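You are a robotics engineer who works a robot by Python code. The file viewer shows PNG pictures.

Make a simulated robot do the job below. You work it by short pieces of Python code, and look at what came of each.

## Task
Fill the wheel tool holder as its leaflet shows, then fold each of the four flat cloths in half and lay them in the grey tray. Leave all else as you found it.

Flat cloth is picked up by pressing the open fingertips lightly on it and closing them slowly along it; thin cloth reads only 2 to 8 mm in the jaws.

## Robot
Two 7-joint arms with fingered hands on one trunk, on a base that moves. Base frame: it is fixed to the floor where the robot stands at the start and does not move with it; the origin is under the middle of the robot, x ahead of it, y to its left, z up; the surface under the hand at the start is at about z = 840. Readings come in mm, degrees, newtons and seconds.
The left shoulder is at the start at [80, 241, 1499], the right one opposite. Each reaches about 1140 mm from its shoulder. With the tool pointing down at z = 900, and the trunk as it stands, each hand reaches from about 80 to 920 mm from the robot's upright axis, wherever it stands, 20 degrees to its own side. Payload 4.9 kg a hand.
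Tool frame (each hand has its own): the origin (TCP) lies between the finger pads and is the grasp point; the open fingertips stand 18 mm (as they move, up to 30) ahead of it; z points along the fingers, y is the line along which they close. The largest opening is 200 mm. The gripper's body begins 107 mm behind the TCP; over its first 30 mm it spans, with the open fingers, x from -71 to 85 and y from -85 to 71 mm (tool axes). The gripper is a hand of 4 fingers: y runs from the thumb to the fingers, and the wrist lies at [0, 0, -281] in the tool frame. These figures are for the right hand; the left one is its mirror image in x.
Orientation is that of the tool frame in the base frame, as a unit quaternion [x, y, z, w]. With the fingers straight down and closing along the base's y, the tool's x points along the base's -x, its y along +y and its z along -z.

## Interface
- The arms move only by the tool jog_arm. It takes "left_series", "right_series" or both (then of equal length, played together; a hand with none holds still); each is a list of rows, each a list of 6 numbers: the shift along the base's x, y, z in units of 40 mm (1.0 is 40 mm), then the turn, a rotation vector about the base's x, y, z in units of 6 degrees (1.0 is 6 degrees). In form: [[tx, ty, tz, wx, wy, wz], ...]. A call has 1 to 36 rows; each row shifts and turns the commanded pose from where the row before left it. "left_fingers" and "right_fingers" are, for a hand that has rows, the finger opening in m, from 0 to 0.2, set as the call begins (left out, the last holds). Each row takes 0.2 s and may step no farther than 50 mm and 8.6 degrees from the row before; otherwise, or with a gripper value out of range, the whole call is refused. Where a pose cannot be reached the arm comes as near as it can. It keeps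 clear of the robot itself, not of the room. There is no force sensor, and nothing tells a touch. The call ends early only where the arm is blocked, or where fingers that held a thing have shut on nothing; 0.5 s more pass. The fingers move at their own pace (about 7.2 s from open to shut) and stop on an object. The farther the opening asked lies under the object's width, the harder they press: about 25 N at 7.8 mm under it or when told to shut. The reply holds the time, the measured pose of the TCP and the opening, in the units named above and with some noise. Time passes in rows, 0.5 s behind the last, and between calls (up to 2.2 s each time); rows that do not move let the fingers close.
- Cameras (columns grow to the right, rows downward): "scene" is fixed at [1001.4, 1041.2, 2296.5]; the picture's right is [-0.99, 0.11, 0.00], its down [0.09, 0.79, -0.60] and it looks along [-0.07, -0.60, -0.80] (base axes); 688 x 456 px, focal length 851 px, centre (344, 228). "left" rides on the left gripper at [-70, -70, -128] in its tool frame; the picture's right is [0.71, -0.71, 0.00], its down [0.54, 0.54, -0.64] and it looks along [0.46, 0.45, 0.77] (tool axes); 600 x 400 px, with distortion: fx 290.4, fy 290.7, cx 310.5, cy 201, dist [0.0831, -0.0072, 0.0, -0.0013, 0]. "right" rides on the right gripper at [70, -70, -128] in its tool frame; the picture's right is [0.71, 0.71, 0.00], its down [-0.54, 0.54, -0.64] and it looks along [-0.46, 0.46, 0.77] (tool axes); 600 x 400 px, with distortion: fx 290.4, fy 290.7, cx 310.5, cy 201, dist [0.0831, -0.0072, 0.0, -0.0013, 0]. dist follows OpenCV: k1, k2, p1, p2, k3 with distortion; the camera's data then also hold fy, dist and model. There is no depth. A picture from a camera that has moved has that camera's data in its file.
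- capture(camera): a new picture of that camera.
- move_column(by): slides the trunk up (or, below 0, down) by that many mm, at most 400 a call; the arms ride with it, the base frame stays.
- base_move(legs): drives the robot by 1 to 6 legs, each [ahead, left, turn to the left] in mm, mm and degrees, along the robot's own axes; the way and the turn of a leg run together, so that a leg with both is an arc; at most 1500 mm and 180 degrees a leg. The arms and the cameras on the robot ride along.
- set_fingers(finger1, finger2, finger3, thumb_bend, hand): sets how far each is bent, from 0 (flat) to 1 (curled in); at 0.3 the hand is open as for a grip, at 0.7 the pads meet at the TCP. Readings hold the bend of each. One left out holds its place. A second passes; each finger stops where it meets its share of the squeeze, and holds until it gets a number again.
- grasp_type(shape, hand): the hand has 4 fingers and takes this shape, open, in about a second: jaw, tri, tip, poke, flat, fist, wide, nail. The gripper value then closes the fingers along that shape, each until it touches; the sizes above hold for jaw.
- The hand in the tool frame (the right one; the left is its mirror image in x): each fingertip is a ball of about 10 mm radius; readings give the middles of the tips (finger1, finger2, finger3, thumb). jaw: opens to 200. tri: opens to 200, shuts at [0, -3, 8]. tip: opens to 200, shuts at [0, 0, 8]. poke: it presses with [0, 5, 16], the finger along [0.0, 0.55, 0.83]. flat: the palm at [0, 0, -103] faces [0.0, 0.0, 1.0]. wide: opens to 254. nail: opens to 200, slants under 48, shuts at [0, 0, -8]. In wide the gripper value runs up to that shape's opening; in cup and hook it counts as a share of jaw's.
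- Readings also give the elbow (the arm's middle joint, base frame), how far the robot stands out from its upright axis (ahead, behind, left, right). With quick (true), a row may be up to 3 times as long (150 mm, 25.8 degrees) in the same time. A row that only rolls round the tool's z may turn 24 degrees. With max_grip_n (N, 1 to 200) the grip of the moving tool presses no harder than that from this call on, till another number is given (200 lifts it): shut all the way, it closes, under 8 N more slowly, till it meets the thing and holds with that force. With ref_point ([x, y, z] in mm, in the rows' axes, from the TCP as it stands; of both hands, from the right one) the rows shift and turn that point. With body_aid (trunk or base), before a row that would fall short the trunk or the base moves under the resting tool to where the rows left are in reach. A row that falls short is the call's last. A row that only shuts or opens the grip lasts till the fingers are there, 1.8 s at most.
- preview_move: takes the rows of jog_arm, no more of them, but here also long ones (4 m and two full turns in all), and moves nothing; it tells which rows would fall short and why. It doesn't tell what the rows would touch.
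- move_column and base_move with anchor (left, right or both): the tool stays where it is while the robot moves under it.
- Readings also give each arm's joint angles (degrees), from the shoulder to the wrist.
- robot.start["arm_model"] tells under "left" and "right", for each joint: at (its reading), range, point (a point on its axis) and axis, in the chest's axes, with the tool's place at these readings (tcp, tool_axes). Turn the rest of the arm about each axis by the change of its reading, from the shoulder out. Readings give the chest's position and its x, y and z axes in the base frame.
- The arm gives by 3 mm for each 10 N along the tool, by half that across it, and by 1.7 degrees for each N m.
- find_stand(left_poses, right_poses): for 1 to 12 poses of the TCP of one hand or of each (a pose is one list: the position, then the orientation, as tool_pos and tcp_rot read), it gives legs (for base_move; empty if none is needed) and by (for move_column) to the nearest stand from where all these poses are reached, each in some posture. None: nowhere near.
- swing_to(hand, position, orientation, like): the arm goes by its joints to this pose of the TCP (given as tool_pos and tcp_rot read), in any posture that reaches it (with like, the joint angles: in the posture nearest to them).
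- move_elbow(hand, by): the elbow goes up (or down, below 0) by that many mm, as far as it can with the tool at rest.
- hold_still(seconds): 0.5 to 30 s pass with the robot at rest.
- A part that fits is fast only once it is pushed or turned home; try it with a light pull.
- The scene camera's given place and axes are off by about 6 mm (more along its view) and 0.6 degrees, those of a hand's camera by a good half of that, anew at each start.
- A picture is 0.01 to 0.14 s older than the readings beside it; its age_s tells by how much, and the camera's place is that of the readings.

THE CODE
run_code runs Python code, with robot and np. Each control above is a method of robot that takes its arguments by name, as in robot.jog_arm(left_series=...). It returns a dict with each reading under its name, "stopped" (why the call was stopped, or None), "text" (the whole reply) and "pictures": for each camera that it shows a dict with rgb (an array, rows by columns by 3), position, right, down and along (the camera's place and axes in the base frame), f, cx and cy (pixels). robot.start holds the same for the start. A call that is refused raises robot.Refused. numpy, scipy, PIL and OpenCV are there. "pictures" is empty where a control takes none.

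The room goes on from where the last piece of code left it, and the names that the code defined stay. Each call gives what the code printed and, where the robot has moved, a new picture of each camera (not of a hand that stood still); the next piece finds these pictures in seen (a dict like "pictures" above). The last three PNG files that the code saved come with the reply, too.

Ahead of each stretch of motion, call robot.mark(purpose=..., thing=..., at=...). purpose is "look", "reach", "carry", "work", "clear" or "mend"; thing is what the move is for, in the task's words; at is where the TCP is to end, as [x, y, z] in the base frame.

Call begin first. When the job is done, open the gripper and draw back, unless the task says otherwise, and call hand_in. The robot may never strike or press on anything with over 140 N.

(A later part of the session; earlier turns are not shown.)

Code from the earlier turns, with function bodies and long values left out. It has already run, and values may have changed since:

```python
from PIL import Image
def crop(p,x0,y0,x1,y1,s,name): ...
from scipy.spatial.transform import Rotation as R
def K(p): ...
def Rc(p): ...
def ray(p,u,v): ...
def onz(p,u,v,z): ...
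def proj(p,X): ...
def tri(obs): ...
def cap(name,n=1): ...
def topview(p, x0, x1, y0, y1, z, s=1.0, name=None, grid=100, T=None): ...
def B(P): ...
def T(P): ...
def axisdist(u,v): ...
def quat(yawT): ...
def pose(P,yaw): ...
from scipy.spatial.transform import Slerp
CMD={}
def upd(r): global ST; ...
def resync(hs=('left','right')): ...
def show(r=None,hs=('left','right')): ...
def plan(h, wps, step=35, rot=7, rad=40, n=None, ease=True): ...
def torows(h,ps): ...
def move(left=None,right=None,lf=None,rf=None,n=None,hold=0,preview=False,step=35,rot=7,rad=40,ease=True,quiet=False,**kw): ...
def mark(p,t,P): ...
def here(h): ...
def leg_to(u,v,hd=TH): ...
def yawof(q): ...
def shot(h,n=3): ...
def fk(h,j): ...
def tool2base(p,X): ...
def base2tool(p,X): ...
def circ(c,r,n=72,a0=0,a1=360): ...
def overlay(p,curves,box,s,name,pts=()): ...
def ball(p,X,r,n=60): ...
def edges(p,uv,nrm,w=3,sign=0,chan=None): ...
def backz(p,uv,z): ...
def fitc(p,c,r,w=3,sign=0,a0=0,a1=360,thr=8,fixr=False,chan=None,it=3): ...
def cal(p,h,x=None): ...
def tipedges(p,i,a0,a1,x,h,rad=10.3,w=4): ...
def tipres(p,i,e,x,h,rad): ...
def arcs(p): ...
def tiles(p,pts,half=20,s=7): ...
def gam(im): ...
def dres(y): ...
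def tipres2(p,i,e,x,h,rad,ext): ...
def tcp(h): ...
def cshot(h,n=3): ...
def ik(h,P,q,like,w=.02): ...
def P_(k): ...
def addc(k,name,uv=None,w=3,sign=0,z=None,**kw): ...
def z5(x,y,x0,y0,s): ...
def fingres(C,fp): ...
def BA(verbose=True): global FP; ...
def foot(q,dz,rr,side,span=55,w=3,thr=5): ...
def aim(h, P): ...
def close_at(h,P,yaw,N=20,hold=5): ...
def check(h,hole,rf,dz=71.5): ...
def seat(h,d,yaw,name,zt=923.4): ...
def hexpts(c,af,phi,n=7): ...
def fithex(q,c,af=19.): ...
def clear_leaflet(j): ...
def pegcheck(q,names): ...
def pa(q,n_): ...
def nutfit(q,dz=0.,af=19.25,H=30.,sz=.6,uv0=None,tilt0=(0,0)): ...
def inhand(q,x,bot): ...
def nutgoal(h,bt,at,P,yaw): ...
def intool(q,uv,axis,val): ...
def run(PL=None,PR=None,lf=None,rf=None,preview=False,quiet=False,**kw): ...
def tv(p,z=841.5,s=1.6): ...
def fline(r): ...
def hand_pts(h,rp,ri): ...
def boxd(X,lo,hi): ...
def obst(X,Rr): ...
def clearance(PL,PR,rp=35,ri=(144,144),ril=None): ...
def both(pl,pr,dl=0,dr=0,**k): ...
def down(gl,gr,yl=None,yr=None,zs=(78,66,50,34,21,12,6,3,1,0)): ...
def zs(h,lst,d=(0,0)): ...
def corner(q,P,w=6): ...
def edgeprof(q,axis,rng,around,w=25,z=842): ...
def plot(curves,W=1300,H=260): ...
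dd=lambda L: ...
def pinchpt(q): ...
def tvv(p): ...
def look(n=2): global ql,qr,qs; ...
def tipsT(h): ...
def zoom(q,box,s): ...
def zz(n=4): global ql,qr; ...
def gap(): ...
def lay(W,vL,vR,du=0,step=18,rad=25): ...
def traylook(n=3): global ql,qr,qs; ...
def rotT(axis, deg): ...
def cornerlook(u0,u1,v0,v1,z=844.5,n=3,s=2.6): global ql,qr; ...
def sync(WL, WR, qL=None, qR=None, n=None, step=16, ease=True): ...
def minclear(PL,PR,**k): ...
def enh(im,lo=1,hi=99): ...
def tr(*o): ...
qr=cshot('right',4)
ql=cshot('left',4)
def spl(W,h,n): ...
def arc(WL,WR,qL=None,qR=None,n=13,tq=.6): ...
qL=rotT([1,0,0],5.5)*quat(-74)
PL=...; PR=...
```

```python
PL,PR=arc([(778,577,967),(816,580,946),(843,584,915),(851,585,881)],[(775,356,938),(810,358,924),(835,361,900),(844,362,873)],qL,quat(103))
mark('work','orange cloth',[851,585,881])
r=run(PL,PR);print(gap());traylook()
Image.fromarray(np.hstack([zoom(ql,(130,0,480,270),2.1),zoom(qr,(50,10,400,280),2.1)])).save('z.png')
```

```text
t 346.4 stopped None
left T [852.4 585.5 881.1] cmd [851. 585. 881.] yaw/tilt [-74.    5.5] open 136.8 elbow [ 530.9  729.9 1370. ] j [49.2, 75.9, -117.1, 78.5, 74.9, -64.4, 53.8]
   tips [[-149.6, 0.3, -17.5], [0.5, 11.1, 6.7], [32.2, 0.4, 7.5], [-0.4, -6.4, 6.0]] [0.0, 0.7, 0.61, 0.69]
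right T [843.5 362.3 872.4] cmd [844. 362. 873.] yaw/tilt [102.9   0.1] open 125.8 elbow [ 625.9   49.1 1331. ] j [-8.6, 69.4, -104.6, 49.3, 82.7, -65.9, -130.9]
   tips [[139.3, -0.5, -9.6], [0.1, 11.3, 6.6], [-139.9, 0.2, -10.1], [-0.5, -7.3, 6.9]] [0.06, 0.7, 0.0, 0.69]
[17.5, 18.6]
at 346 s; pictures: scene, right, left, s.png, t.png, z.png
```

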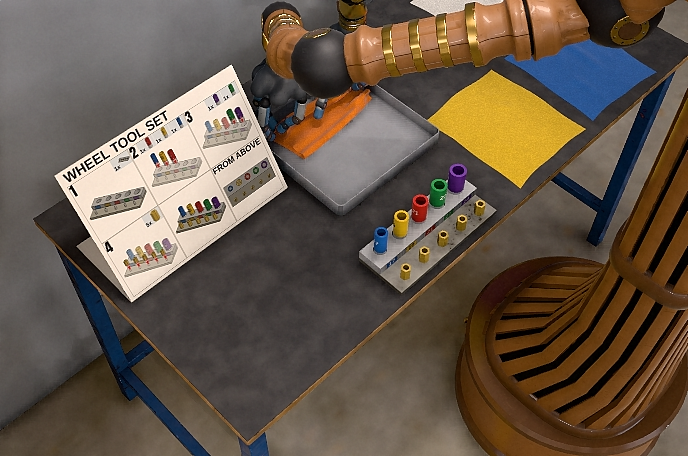

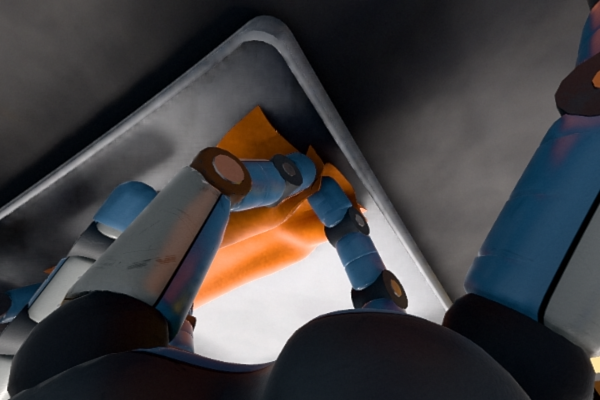

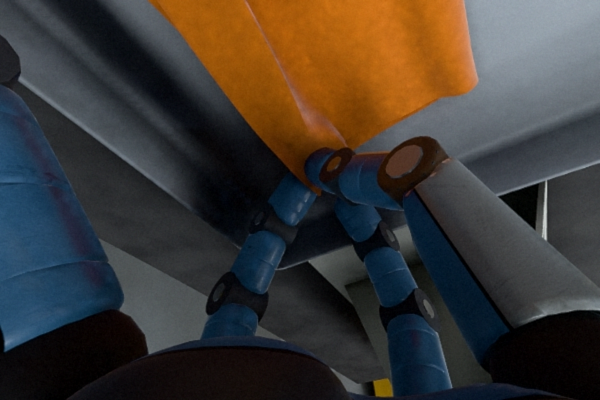

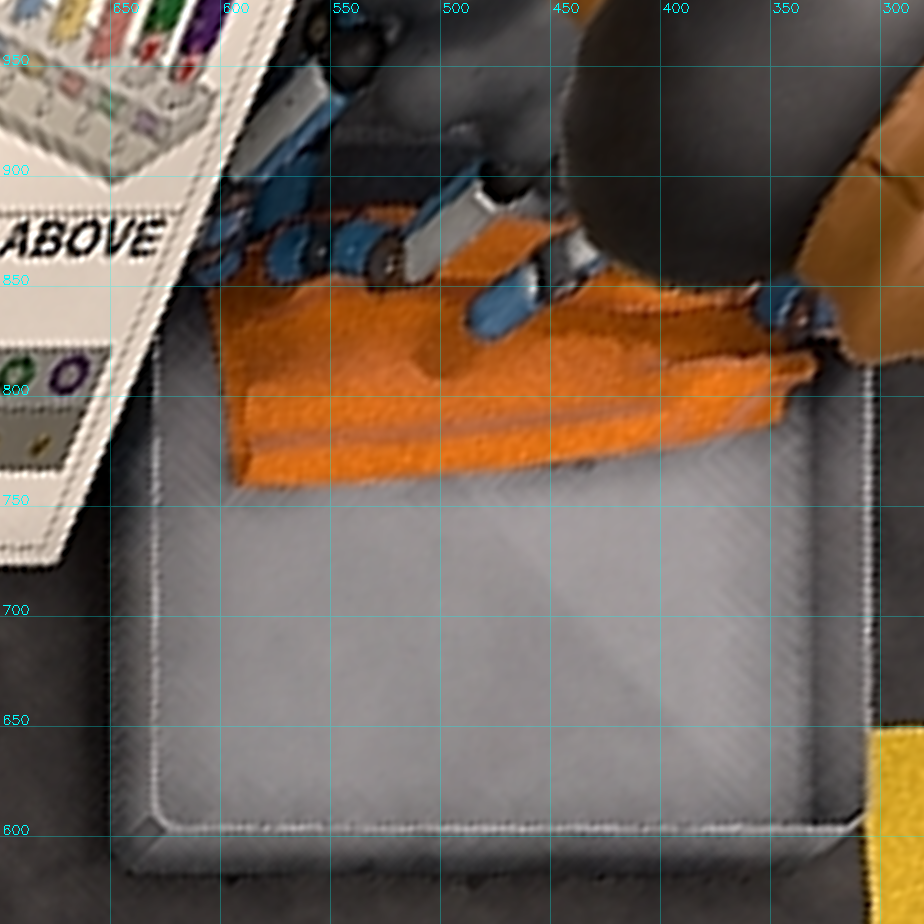

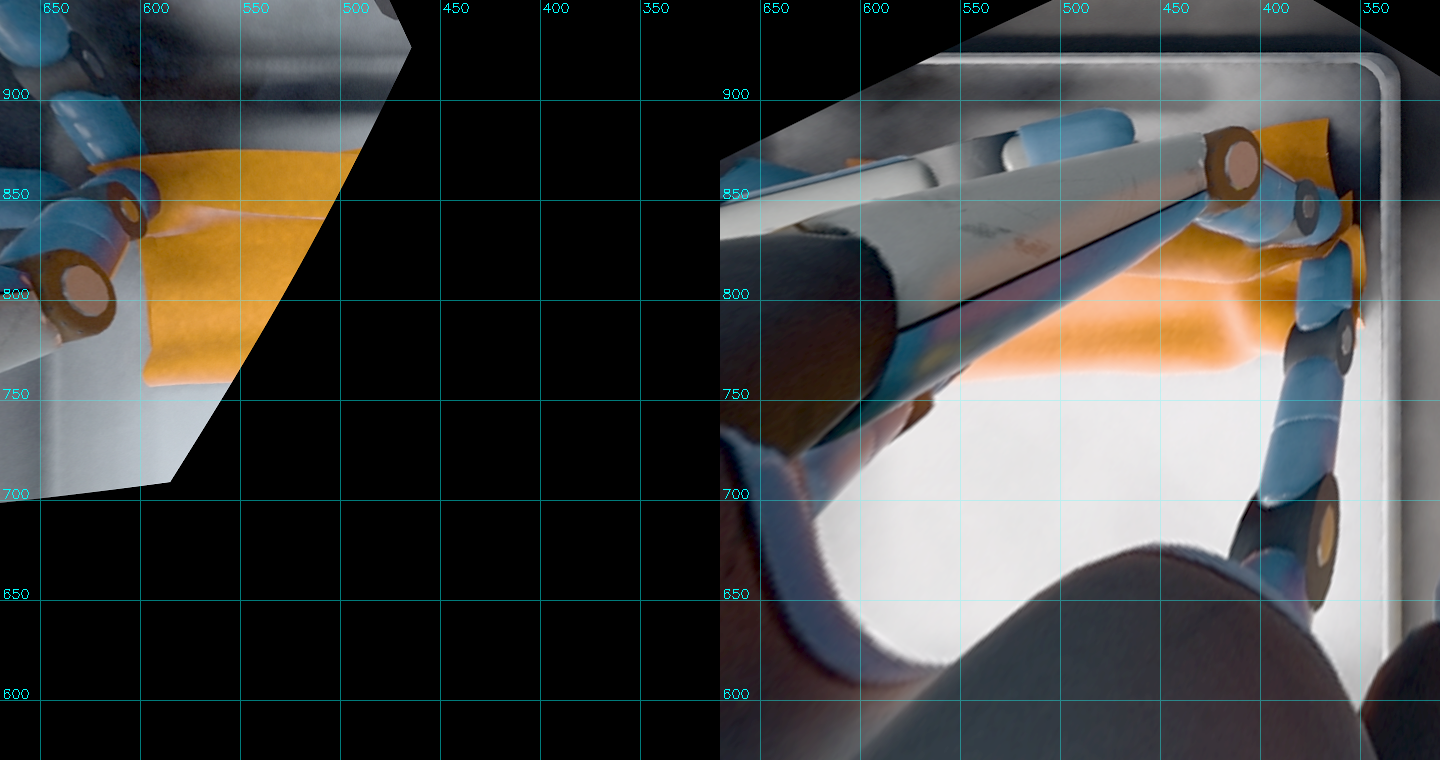

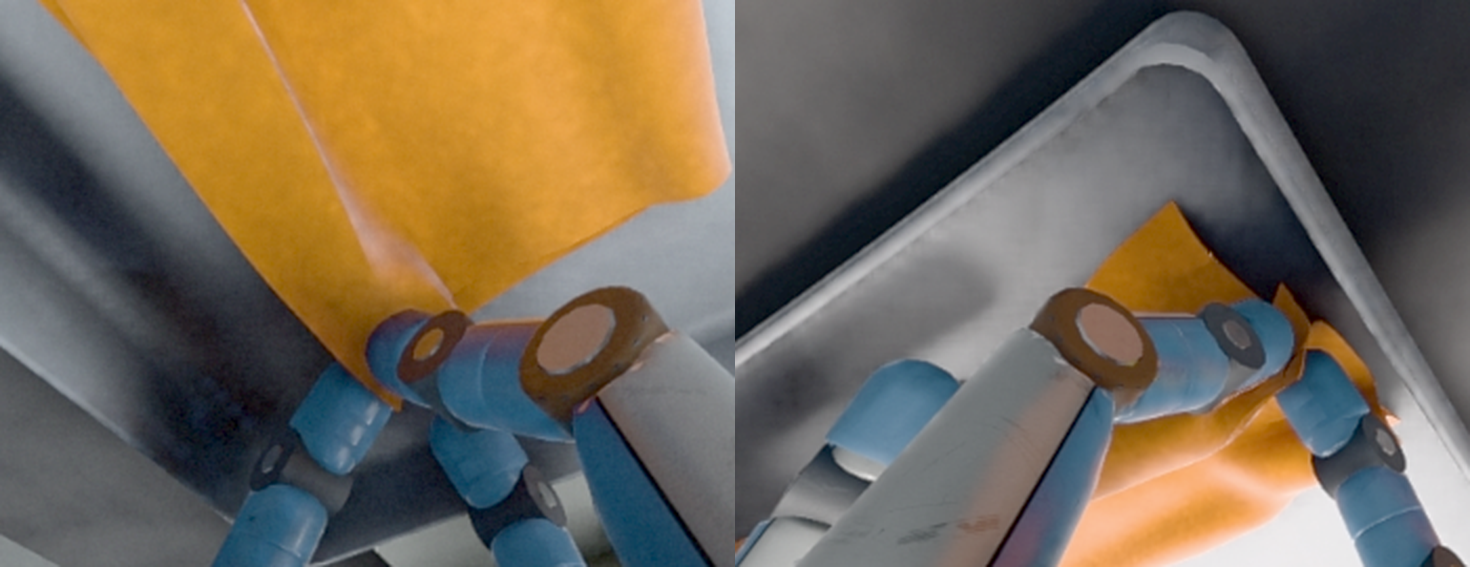

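```python
show();print(gap())
ql=cshot('left',10);qr=cshot('right',10);qs=cshot('scene',14)
Image.fromarray(enh(zoom(qs,(255,70,395,170),10))).save('c.png')
Image.fromarray(np.hstack([enh(zoom(ql,(140,0,500,240),2.2)),enh(zoom(qr,(150,80,400,320),2.2))])).save('a.png')
print(pinchpt(ql),pinchpt(qr))
```

```text
left T [852.4 585.5 881.1] cmd [851. 585. 881.] yaw/tilt [-74.    5.5] open 136.8 elbow [ 530.9  729.9 1370. ] j [49.2, 75.9, -117.1, 78.5, 74.9, -64.4, 53.8]
   tips [[-149.6, 0.3, -17.5], [0.5, 11.1, 6.7], [32.2, 0.4, 7.5], [-0.4, -6.4, 6.0]] [0.0, 0.7, 0.61, 0.69]
right T [843.5 362.3 872.4] cmd [844. 362. 873.] yaw/tilt [102.9   0.1] open 125.8 elbow [ 625.9   49.1 1331. ] j [-8.6, 69.4, -104.6, 49.3, 82.7, -65.9, -130.9]
   tips [[139.3, -0.5, -9.6], [0.1, 11.3, 6.6], [-139.9, 0.2, -10.1], [-0.5, -7.3, 6.9]] [0.06, 0.7, 0.0, 0.69]
[17.5, 18.6]
[853.4 586.4 875. ] [841.6 361.9 865.5]
at 346 s; pictures: c.png, a.png
```

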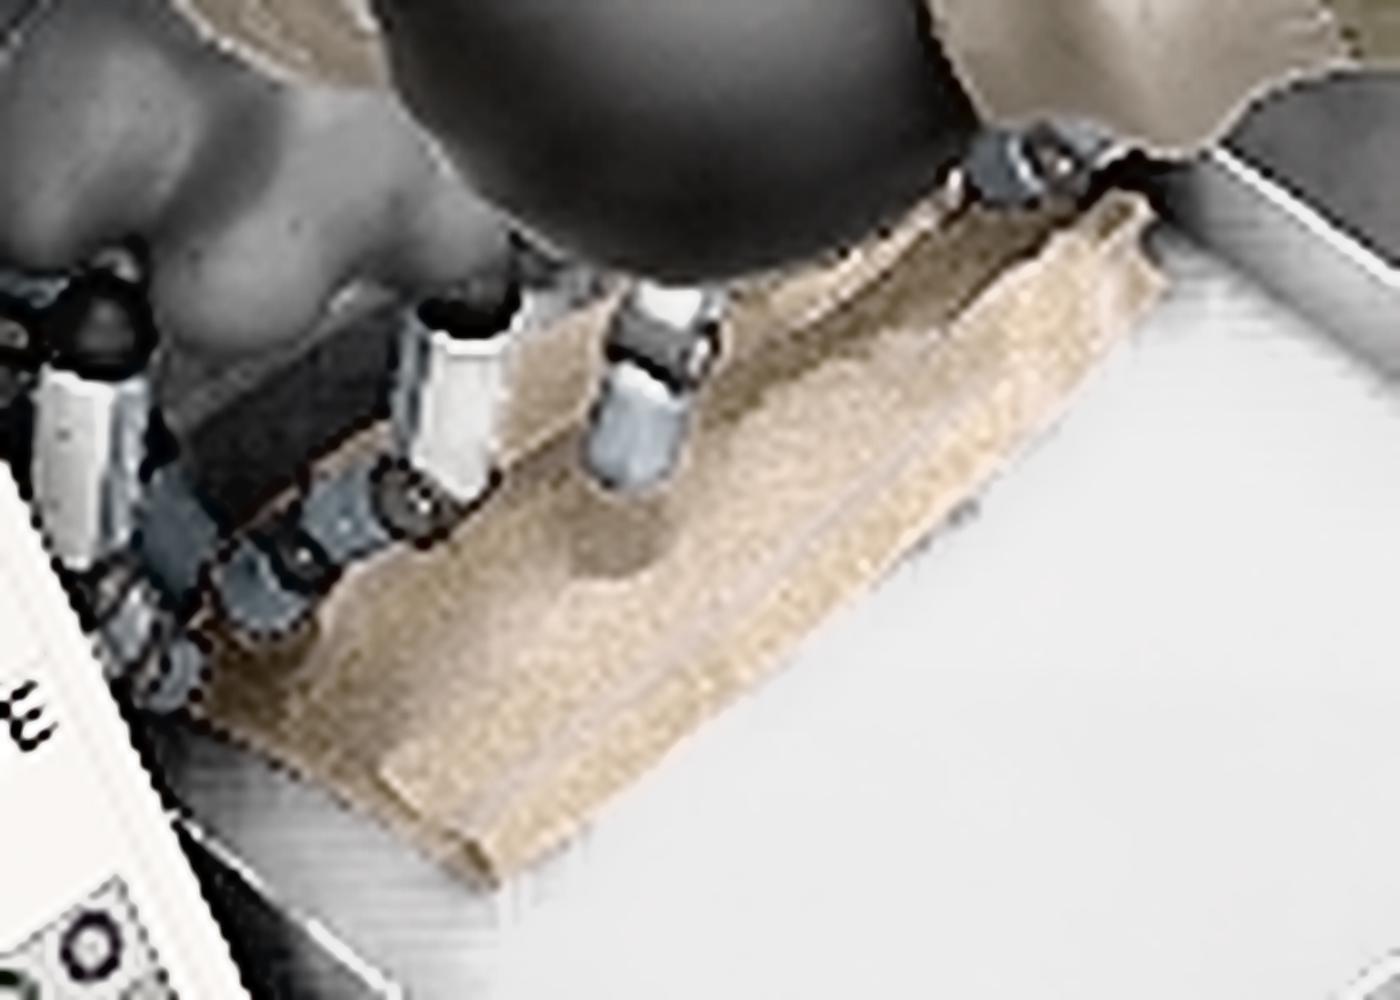

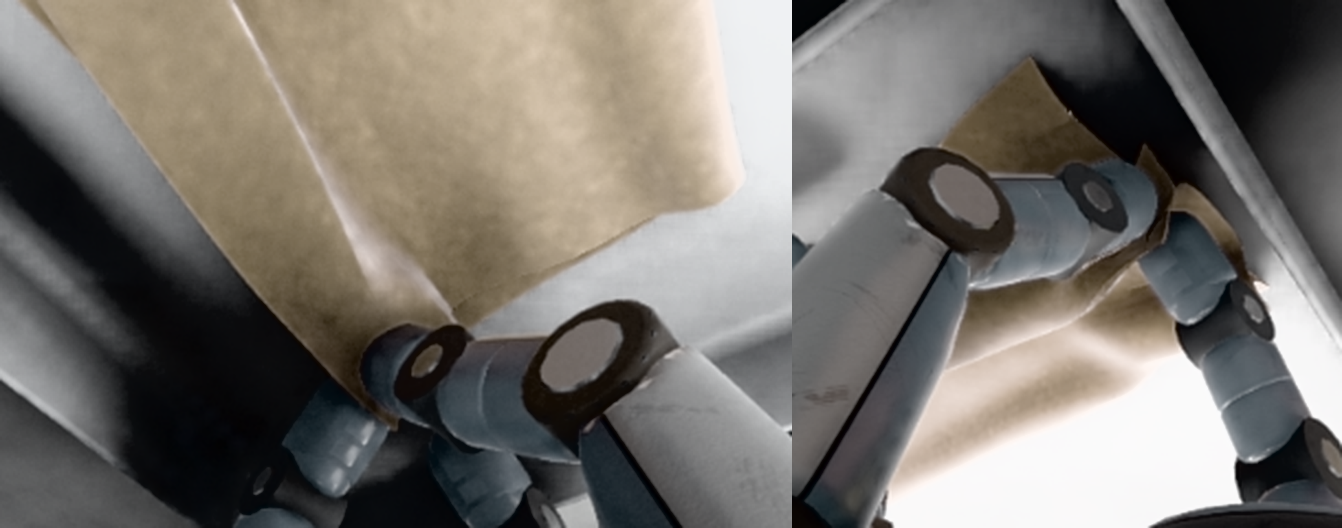

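```python
qLa=rotT([1,0,0],5.5)*quat(-68)
PL,PR=arc([(845,583,917),(810,579,962),(760,575,980),(717,572,953)],[(840,362,900),(820,359,937),(790,355,952),(758,353,927)],qLa,quat(113),n=14,tq=.8)
print(np.round([np.r_[T(a[0]),T(b[0]),np.linalg.norm(a[0]-b[0])] for a,b in zip(PL,PR)]))
minclear(PL,PR,rp=10,ri=(140,140),ril=(33,150));run(PL,PR,preview=True)
```

```text
[[851. 585. 885. 844. 362. 876. 223.]
 [851. 584. 892. 844. 362. 881. 223.]
 [849. 584. 904. 843. 362. 890. 222.]
 [845. 583. 917. 840. 362. 900. 222.]
 [837. 582. 932. 835. 361. 912. 221.]
 [825. 580. 948. 828. 360. 925. 221.]
 [810. 579. 962. 820. 359. 937. 222.]
 [794. 578. 973. 811. 358. 946. 222.]
 [777. 576. 979. 801. 356. 952. 223.]
 [760. 575. 980. 790. 355. 952. 224.]
 [745. 574. 975. 779. 354. 947. 224.]
 [731. 573. 965. 769. 354. 938. 224.]
 [722. 572. 957. 762. 353. 931. 224.]
 [717. 572. 953. 758. 353. 927. 224.]]
{'l_tray': (10, 0), 'l_leaflet': (15, 4), 'r_tray': (9, 0), 'hands': (20, 13)}
every row is in reach
left fingertips at the last pose, as now bent (base frame): [[818.0, -344.0, 957.0], [903.0, -219.0, 947.0], [910.0, -185.0, 948.0], [888.0, -210.0, 947.0]]
right fingertips at the last pose, as now bent (base frame): [[678.0, -501.0, 937.0], [735.0, -374.0, 920.0], [813.0, -257.0, 937.0], [752.0, -383.0, 920.0]]
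at 346 s; pictures: scene
```

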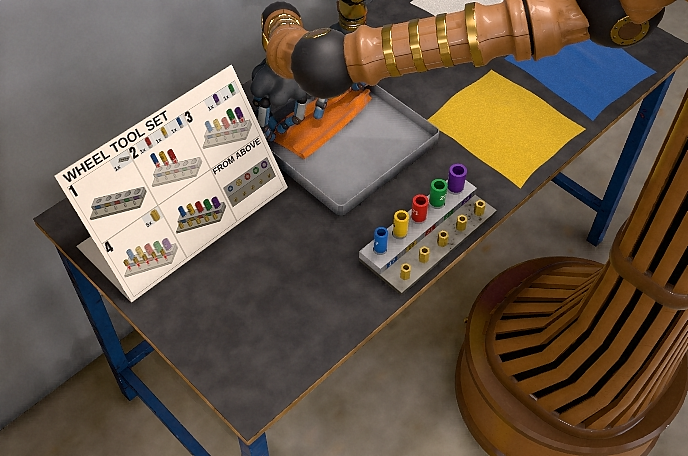

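```python
mark('mend','orange cloth',[717,572,953])
r=run(PL,PR);print(gap());traylook()
Image.fromarray(zoom(qs,(255,70,395,180),9)).save('c.png')
```

```text
t 349.5 stopped None
left T [718.1 572.5 953.6] cmd [717. 572. 953.] yaw/tilt [-68.3   5.4] open 136.8 elbow [ 452.2  807.8 1421. ] j [63.3, 82.8, -119.3, 108.9, 68.7, -69.6, 74.7]
   tips [[-149.6, 0.3, -17.5], [0.5, 11.1, 6.7], [32.2, 0.4, 7.5], [-0.4, -6.4, 6.0]] [0.0, 0.7, 0.61, 0.69]
right T [757.6 353.4 926.4] cmd [758. 353. 927.] yaw/tilt [113.1   0.1] open 125.8 elbow [ 649.3  -20.  1367. ] j [0.8, 74.8, -108.7, 77.0, 78.1, -68.6, -122.3]
   tips [[139.3, -0.5, -9.6], [0.1, 11.3, 6.6], [-139.9, 0.2, -10.1], [0.6, -7.7, 6.0]] [0.06, 0.7, 0.0, 0.69]
[17.5, 19.0]
at 350 s; pictures: scene, right, left, s.png, t.png, c.png
```

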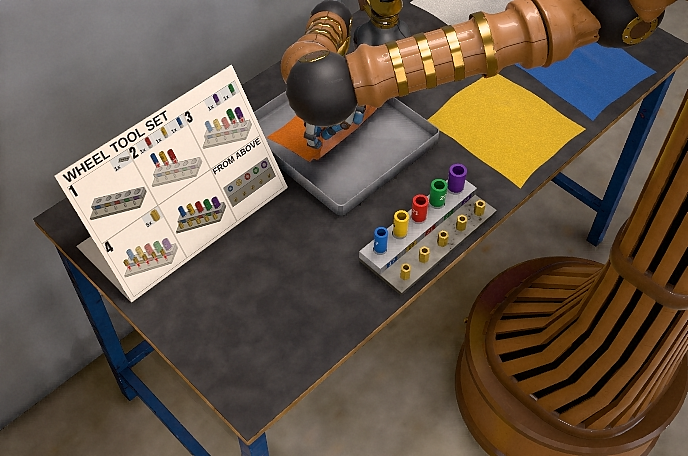

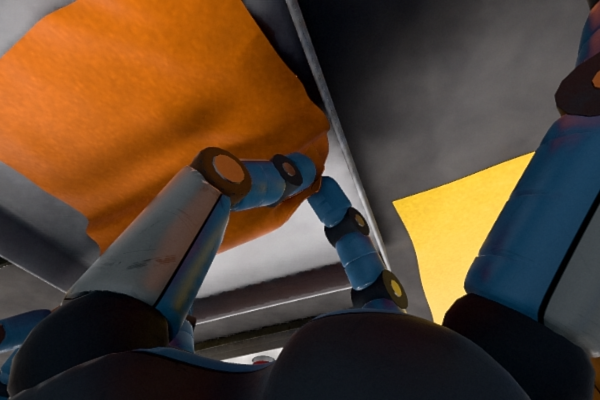

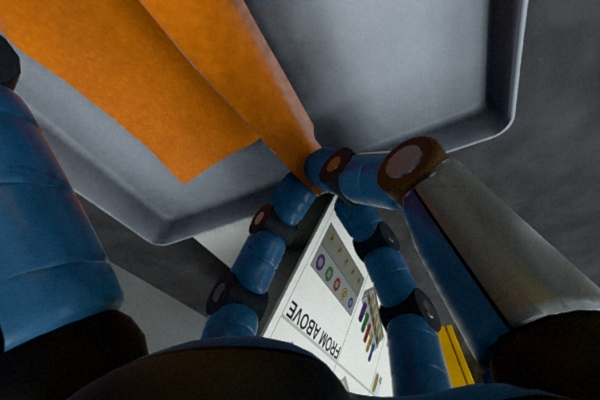

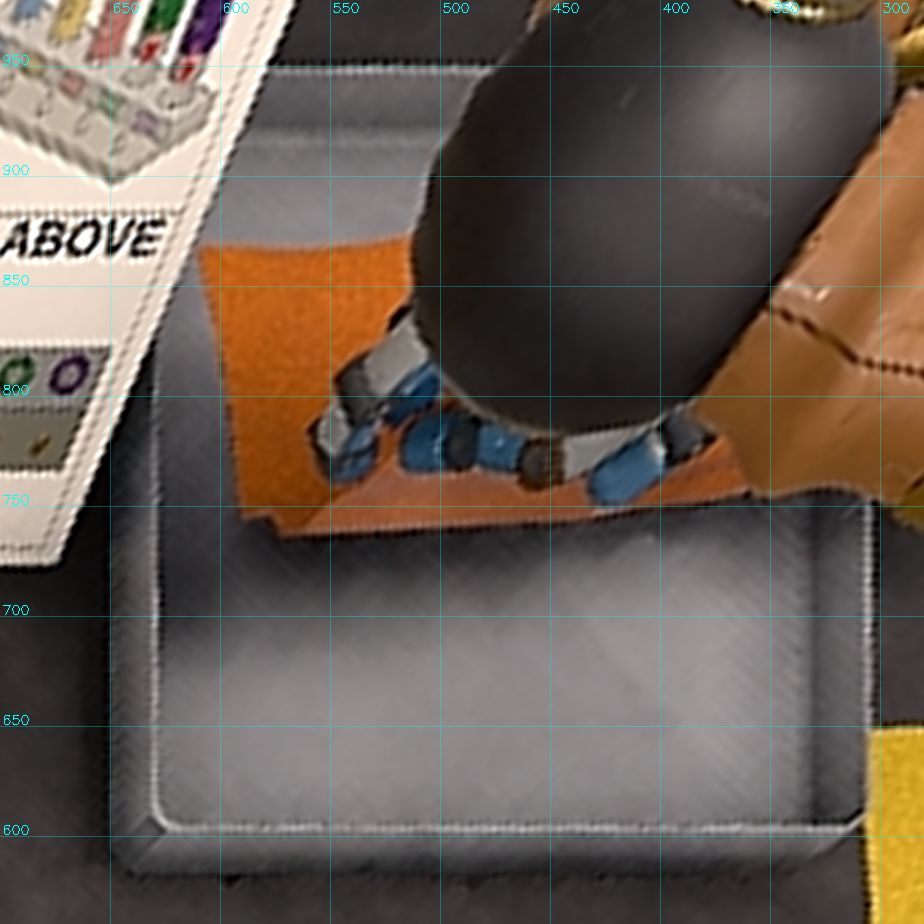

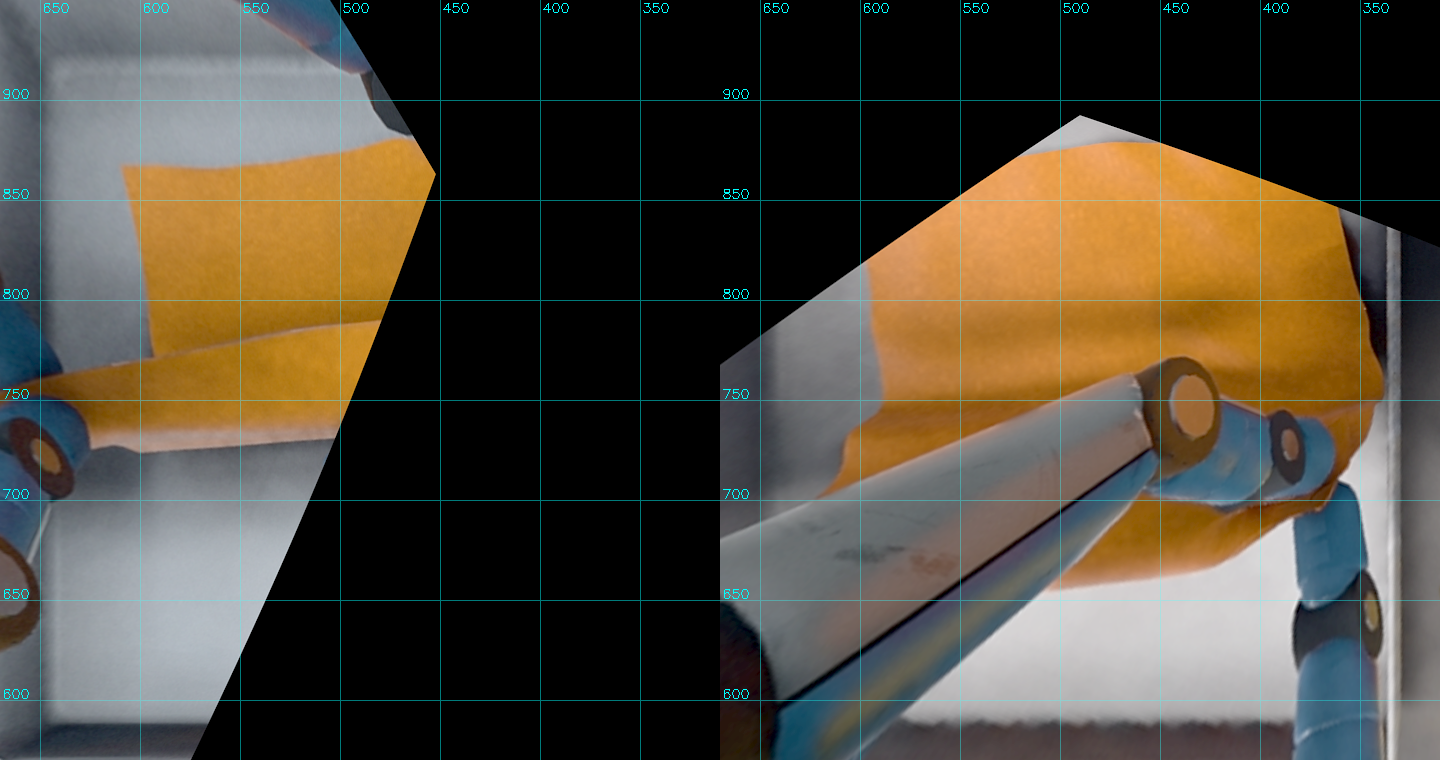

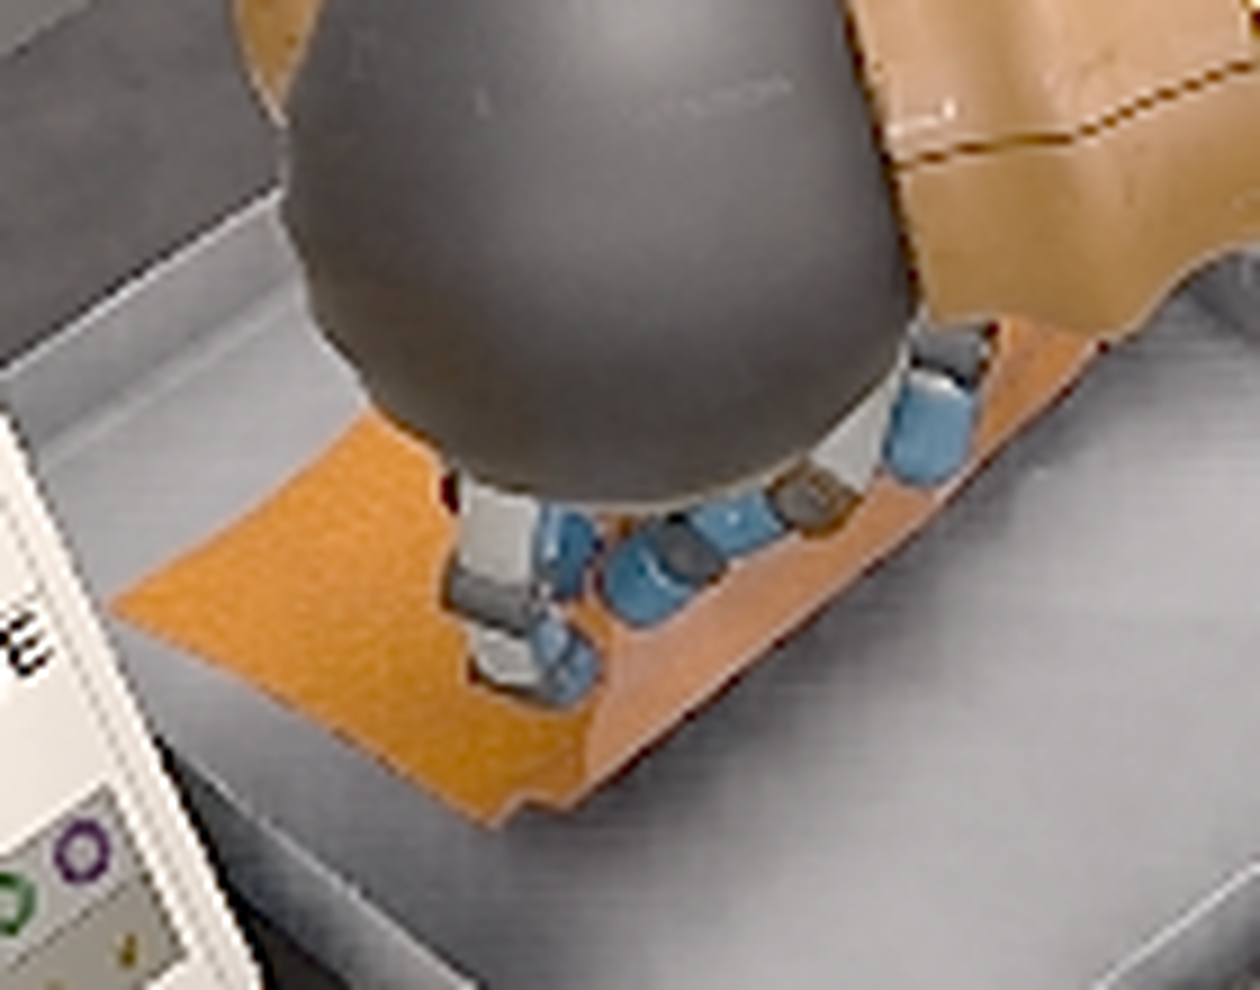

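```python
PL,PR=arc([(765,575,955),(810,579,940),(842,583,913),(855,585,880)],[(787,355,928),(814,358,917),(836,361,897),(845,362,872)],rotT([1,0,0],5.5)*quat(-74),quat(103),n=14,tq=.8)
print([round(np.linalg.norm(a[0]-b[0])) for a,b in zip(PL,PR)])
if minclear(PL,PR,rp=10,ri=(140,140),ril=(33,150))>=5:
    mark('work','orange cloth',[855,585,880])
    r=run(PL,PR);print(gap());traylook()
    qs=cshot('scene',10);Image.fromarray(enh(zoom(qs,(255,70,395,170),10))).save('c.png')
```

```text
[224, 224, 223, 223, 222, 222, 222, 222, 222, 223, 223, 223, 223, 223]
{'l_tray': (6, 13), 'l_leaflet': (15, 8), 'r_tray': (8, 13), 'hands': (21, 0)}
t 352.9 stopped None
left T [856.3 585.8 880.1] cmd [855. 585. 880.] yaw/tilt [-74.3   5.6] open 136.8 elbow [ 531.9  727.9 1367. ] j [48.9, 75.4, -116.5, 77.7, 74.5, -64.7, 53.2]
   tips [[-149.6, 0.3, -17.5], [0.5, 11.1, 6.7], [32.2, 0.4, 7.5], [-0.4, -6.4, 6.0]] [0.0, 0.7, 0.61, 0.69]
right T [845.3 362.4 871.2] cmd [845. 362. 872.] yaw/tilt [103.1   0.2] open 125.8 elbow [ 624.3   50.3 1328. ] j [-8.8, 69.1, -103.9, 48.7, 82.1, -66.0, -131.4]
   tips [[139.3, -0.5, -9.6], [0.1, 11.3, 6.6], [-139.9, 0.2, -10.1], [0.6, -7.7, 6.0]] [0.06, 0.7, 0.0, 0.69]
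[17.5, 19.0]
at 353 s; pictures: scene, right, left, s.png, t.png, c.png
```

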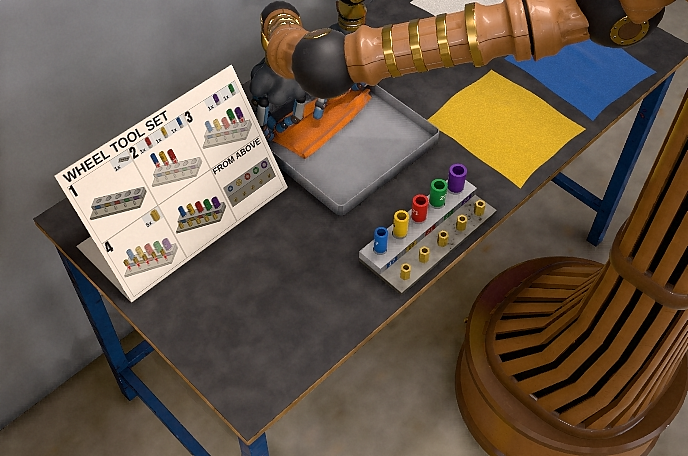

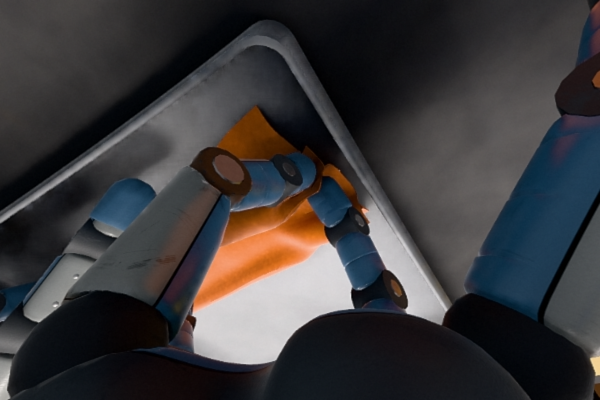

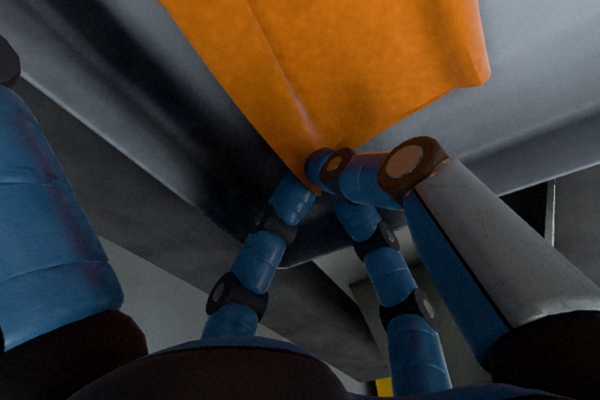

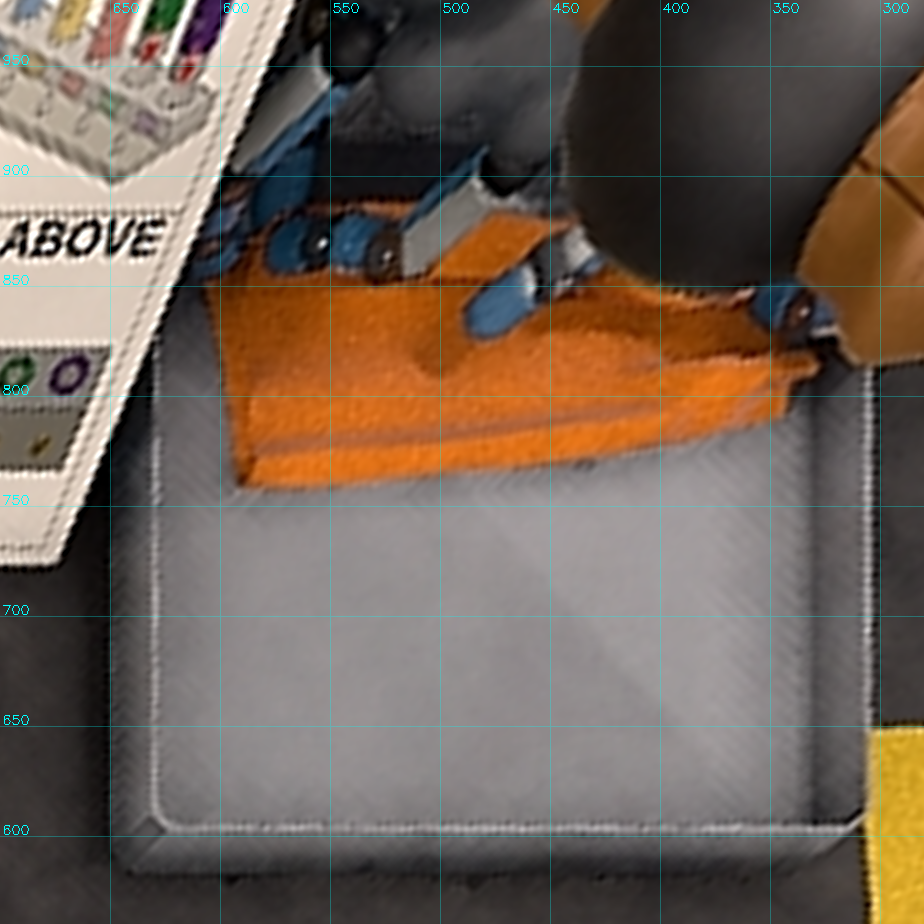

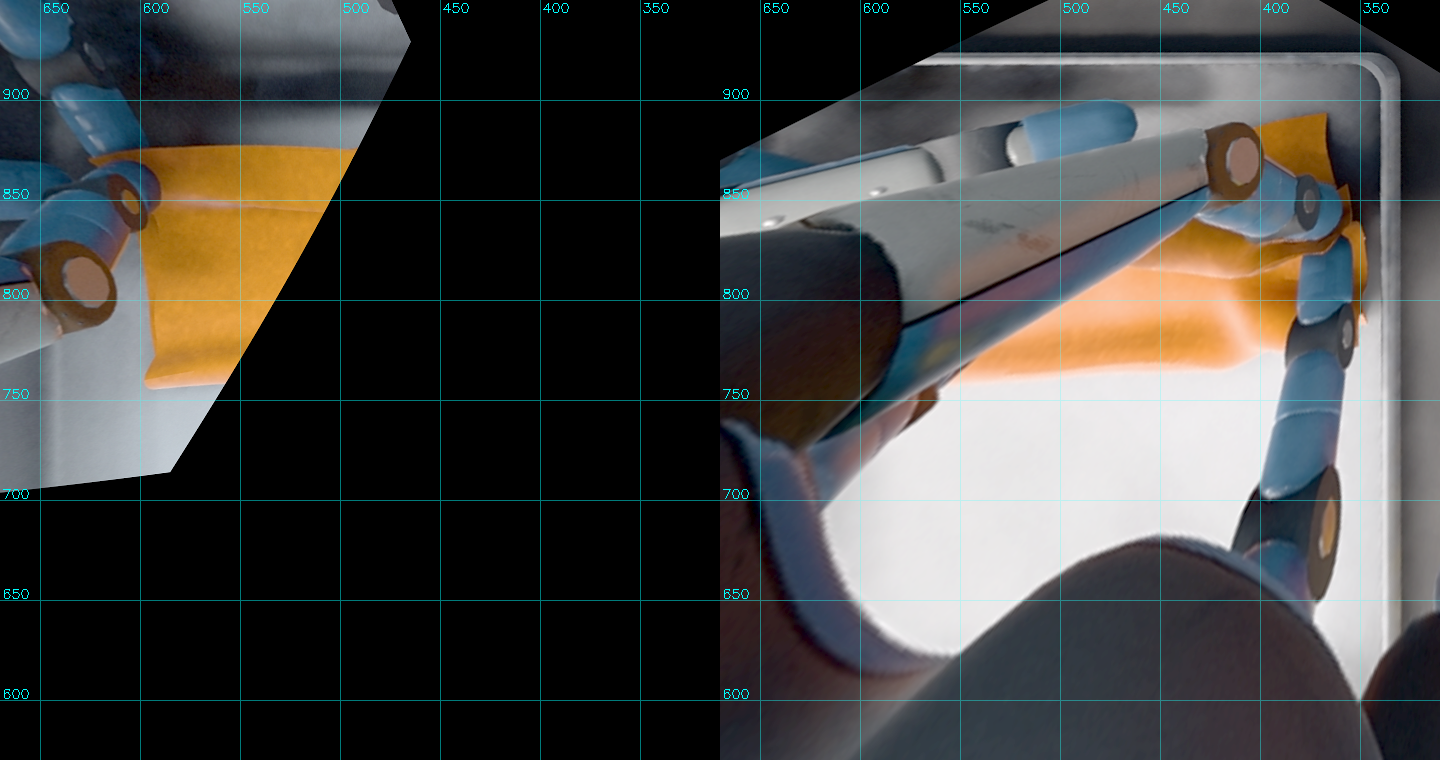

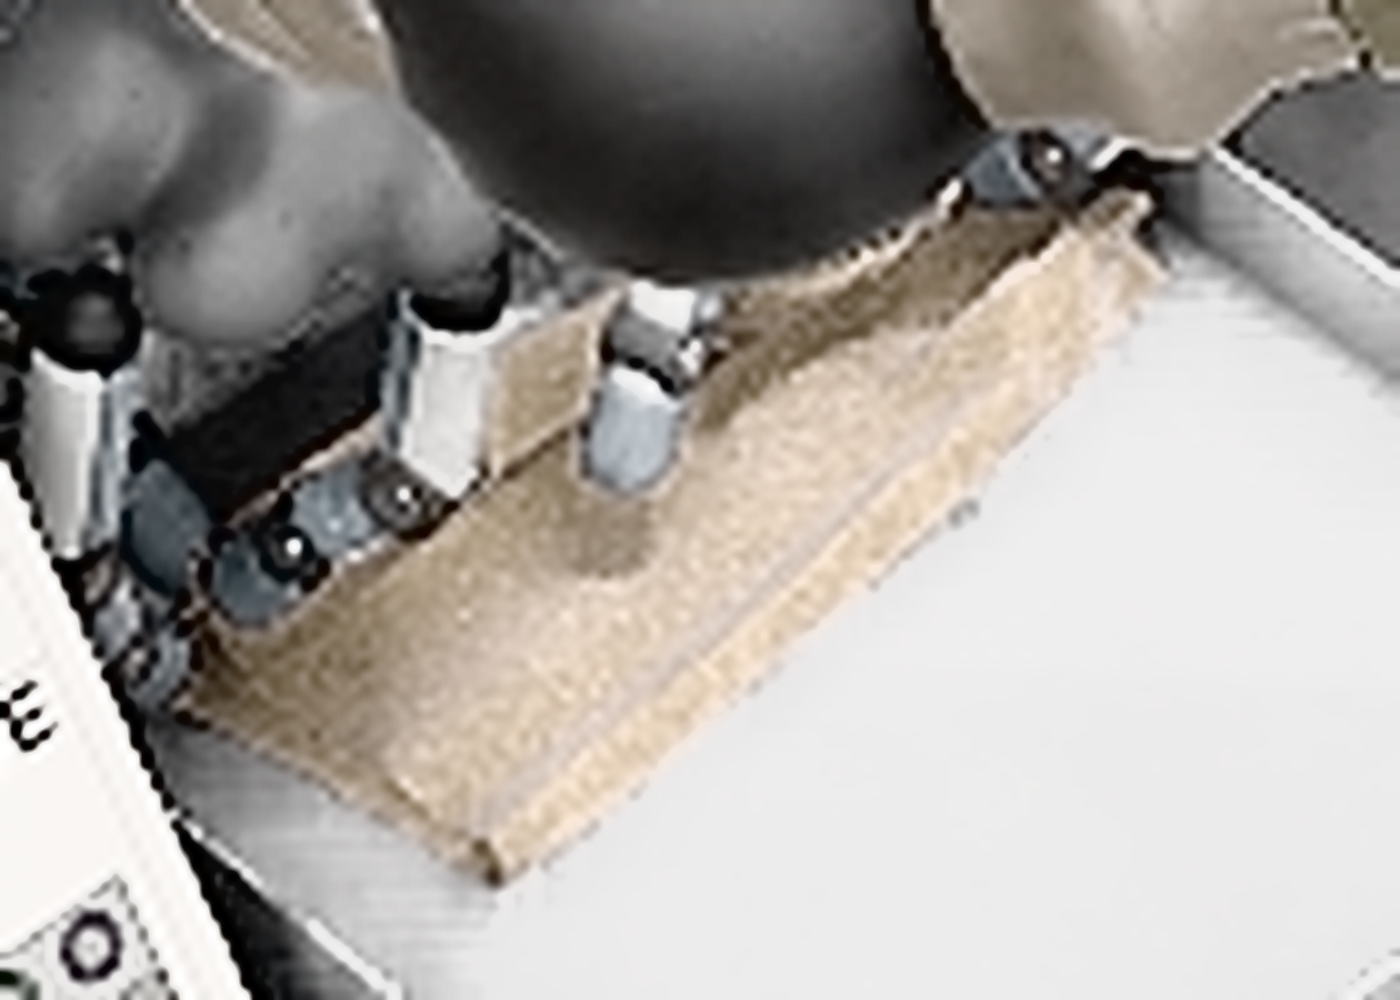

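```python
PR=[(B(np.array(p,float)),CMD['right'][1]) for p in[(848,362.5,875),(854,363,879),(861,364,880),(866,365,879),(868,365,877)]]
PL=[(B(here('left')+np.array([4,2,1])*t),CMD['left'][1]) for t in(.1,.35,.65,.9,1)]
c=minclear(PL,PR,rp=14,ri=(140,140),ril=(33,150))
if c>=4:
    r=run(PL,PR);print(gap());traylook()
    qs=cshot('scene',10);Image.fromarray(enh(zoom(qs,(255,70,395,170),10))).save('c.png')
```

```text
{'l_tray': (6, 4), 'l_leaflet': (33, 2), 'r_tray': (3, 4), 'hands': (22, 4)}
at 353 s; pictures: none, as the robot has not moved
```

```python
PR=[(B(np.array(p,float)),CMD['right'][1]) for p in[(848,362.5,875),(854,363,879),(860,364,881),(864,365,881),(866,365,881)]]
c=minclear(PL,PR,rp=14,ri=(140,140),ril=(33,150))
if c>=5:
    r=run(PL,PR);print(gap());traylook()
    qs=cshot('scene',10);Image.fromarray(enh(zoom(qs,(255,70,395,170),10))).save('c.png')
```

```text
{'l_tray': (6, 4), 'l_leaflet': (33, 2), 'r_tray': (6, 4), 'hands': (23, 4)}
t 355.1 stopped None
left T [860.2 587.3 880.6] cmd [859. 587. 881.] yaw/tilt [-74.1   5.6] open 136.8 elbow [ 532.8  725.8 1367. ] j [48.6, 75.3, -116.3, 76.9, 74.7, -64.7, 52.7]
   tips [[-149.6, 0.3, -17.5], [0.5, 11.1, 6.7], [32.2, 0.4, 7.5], [-0.4, -6.4, 6.0]] [0.0, 0.7, 0.61, 0.69]
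right T [866.  364.9 880.5] cmd [866. 365. 881.] yaw/tilt [103.1   0.3] open 125.8 elbow [ 621.5   67.8 1334. ] j [-11.2, 69.8, -103.4, 42.9, 84.9, -66.2, -135.5]
   tips [[139.3, -0.5, -9.6], [0.1, 11.7, 7.2], [-139.9, 0.2, -10.1], [0.6, -7.7, 6.0]] [0.06, 0.7, 0.0, 0.69]
[17.5, 19.4]
at 355 s; pictures: scene, right, left, s.png, t.png, c.png
```

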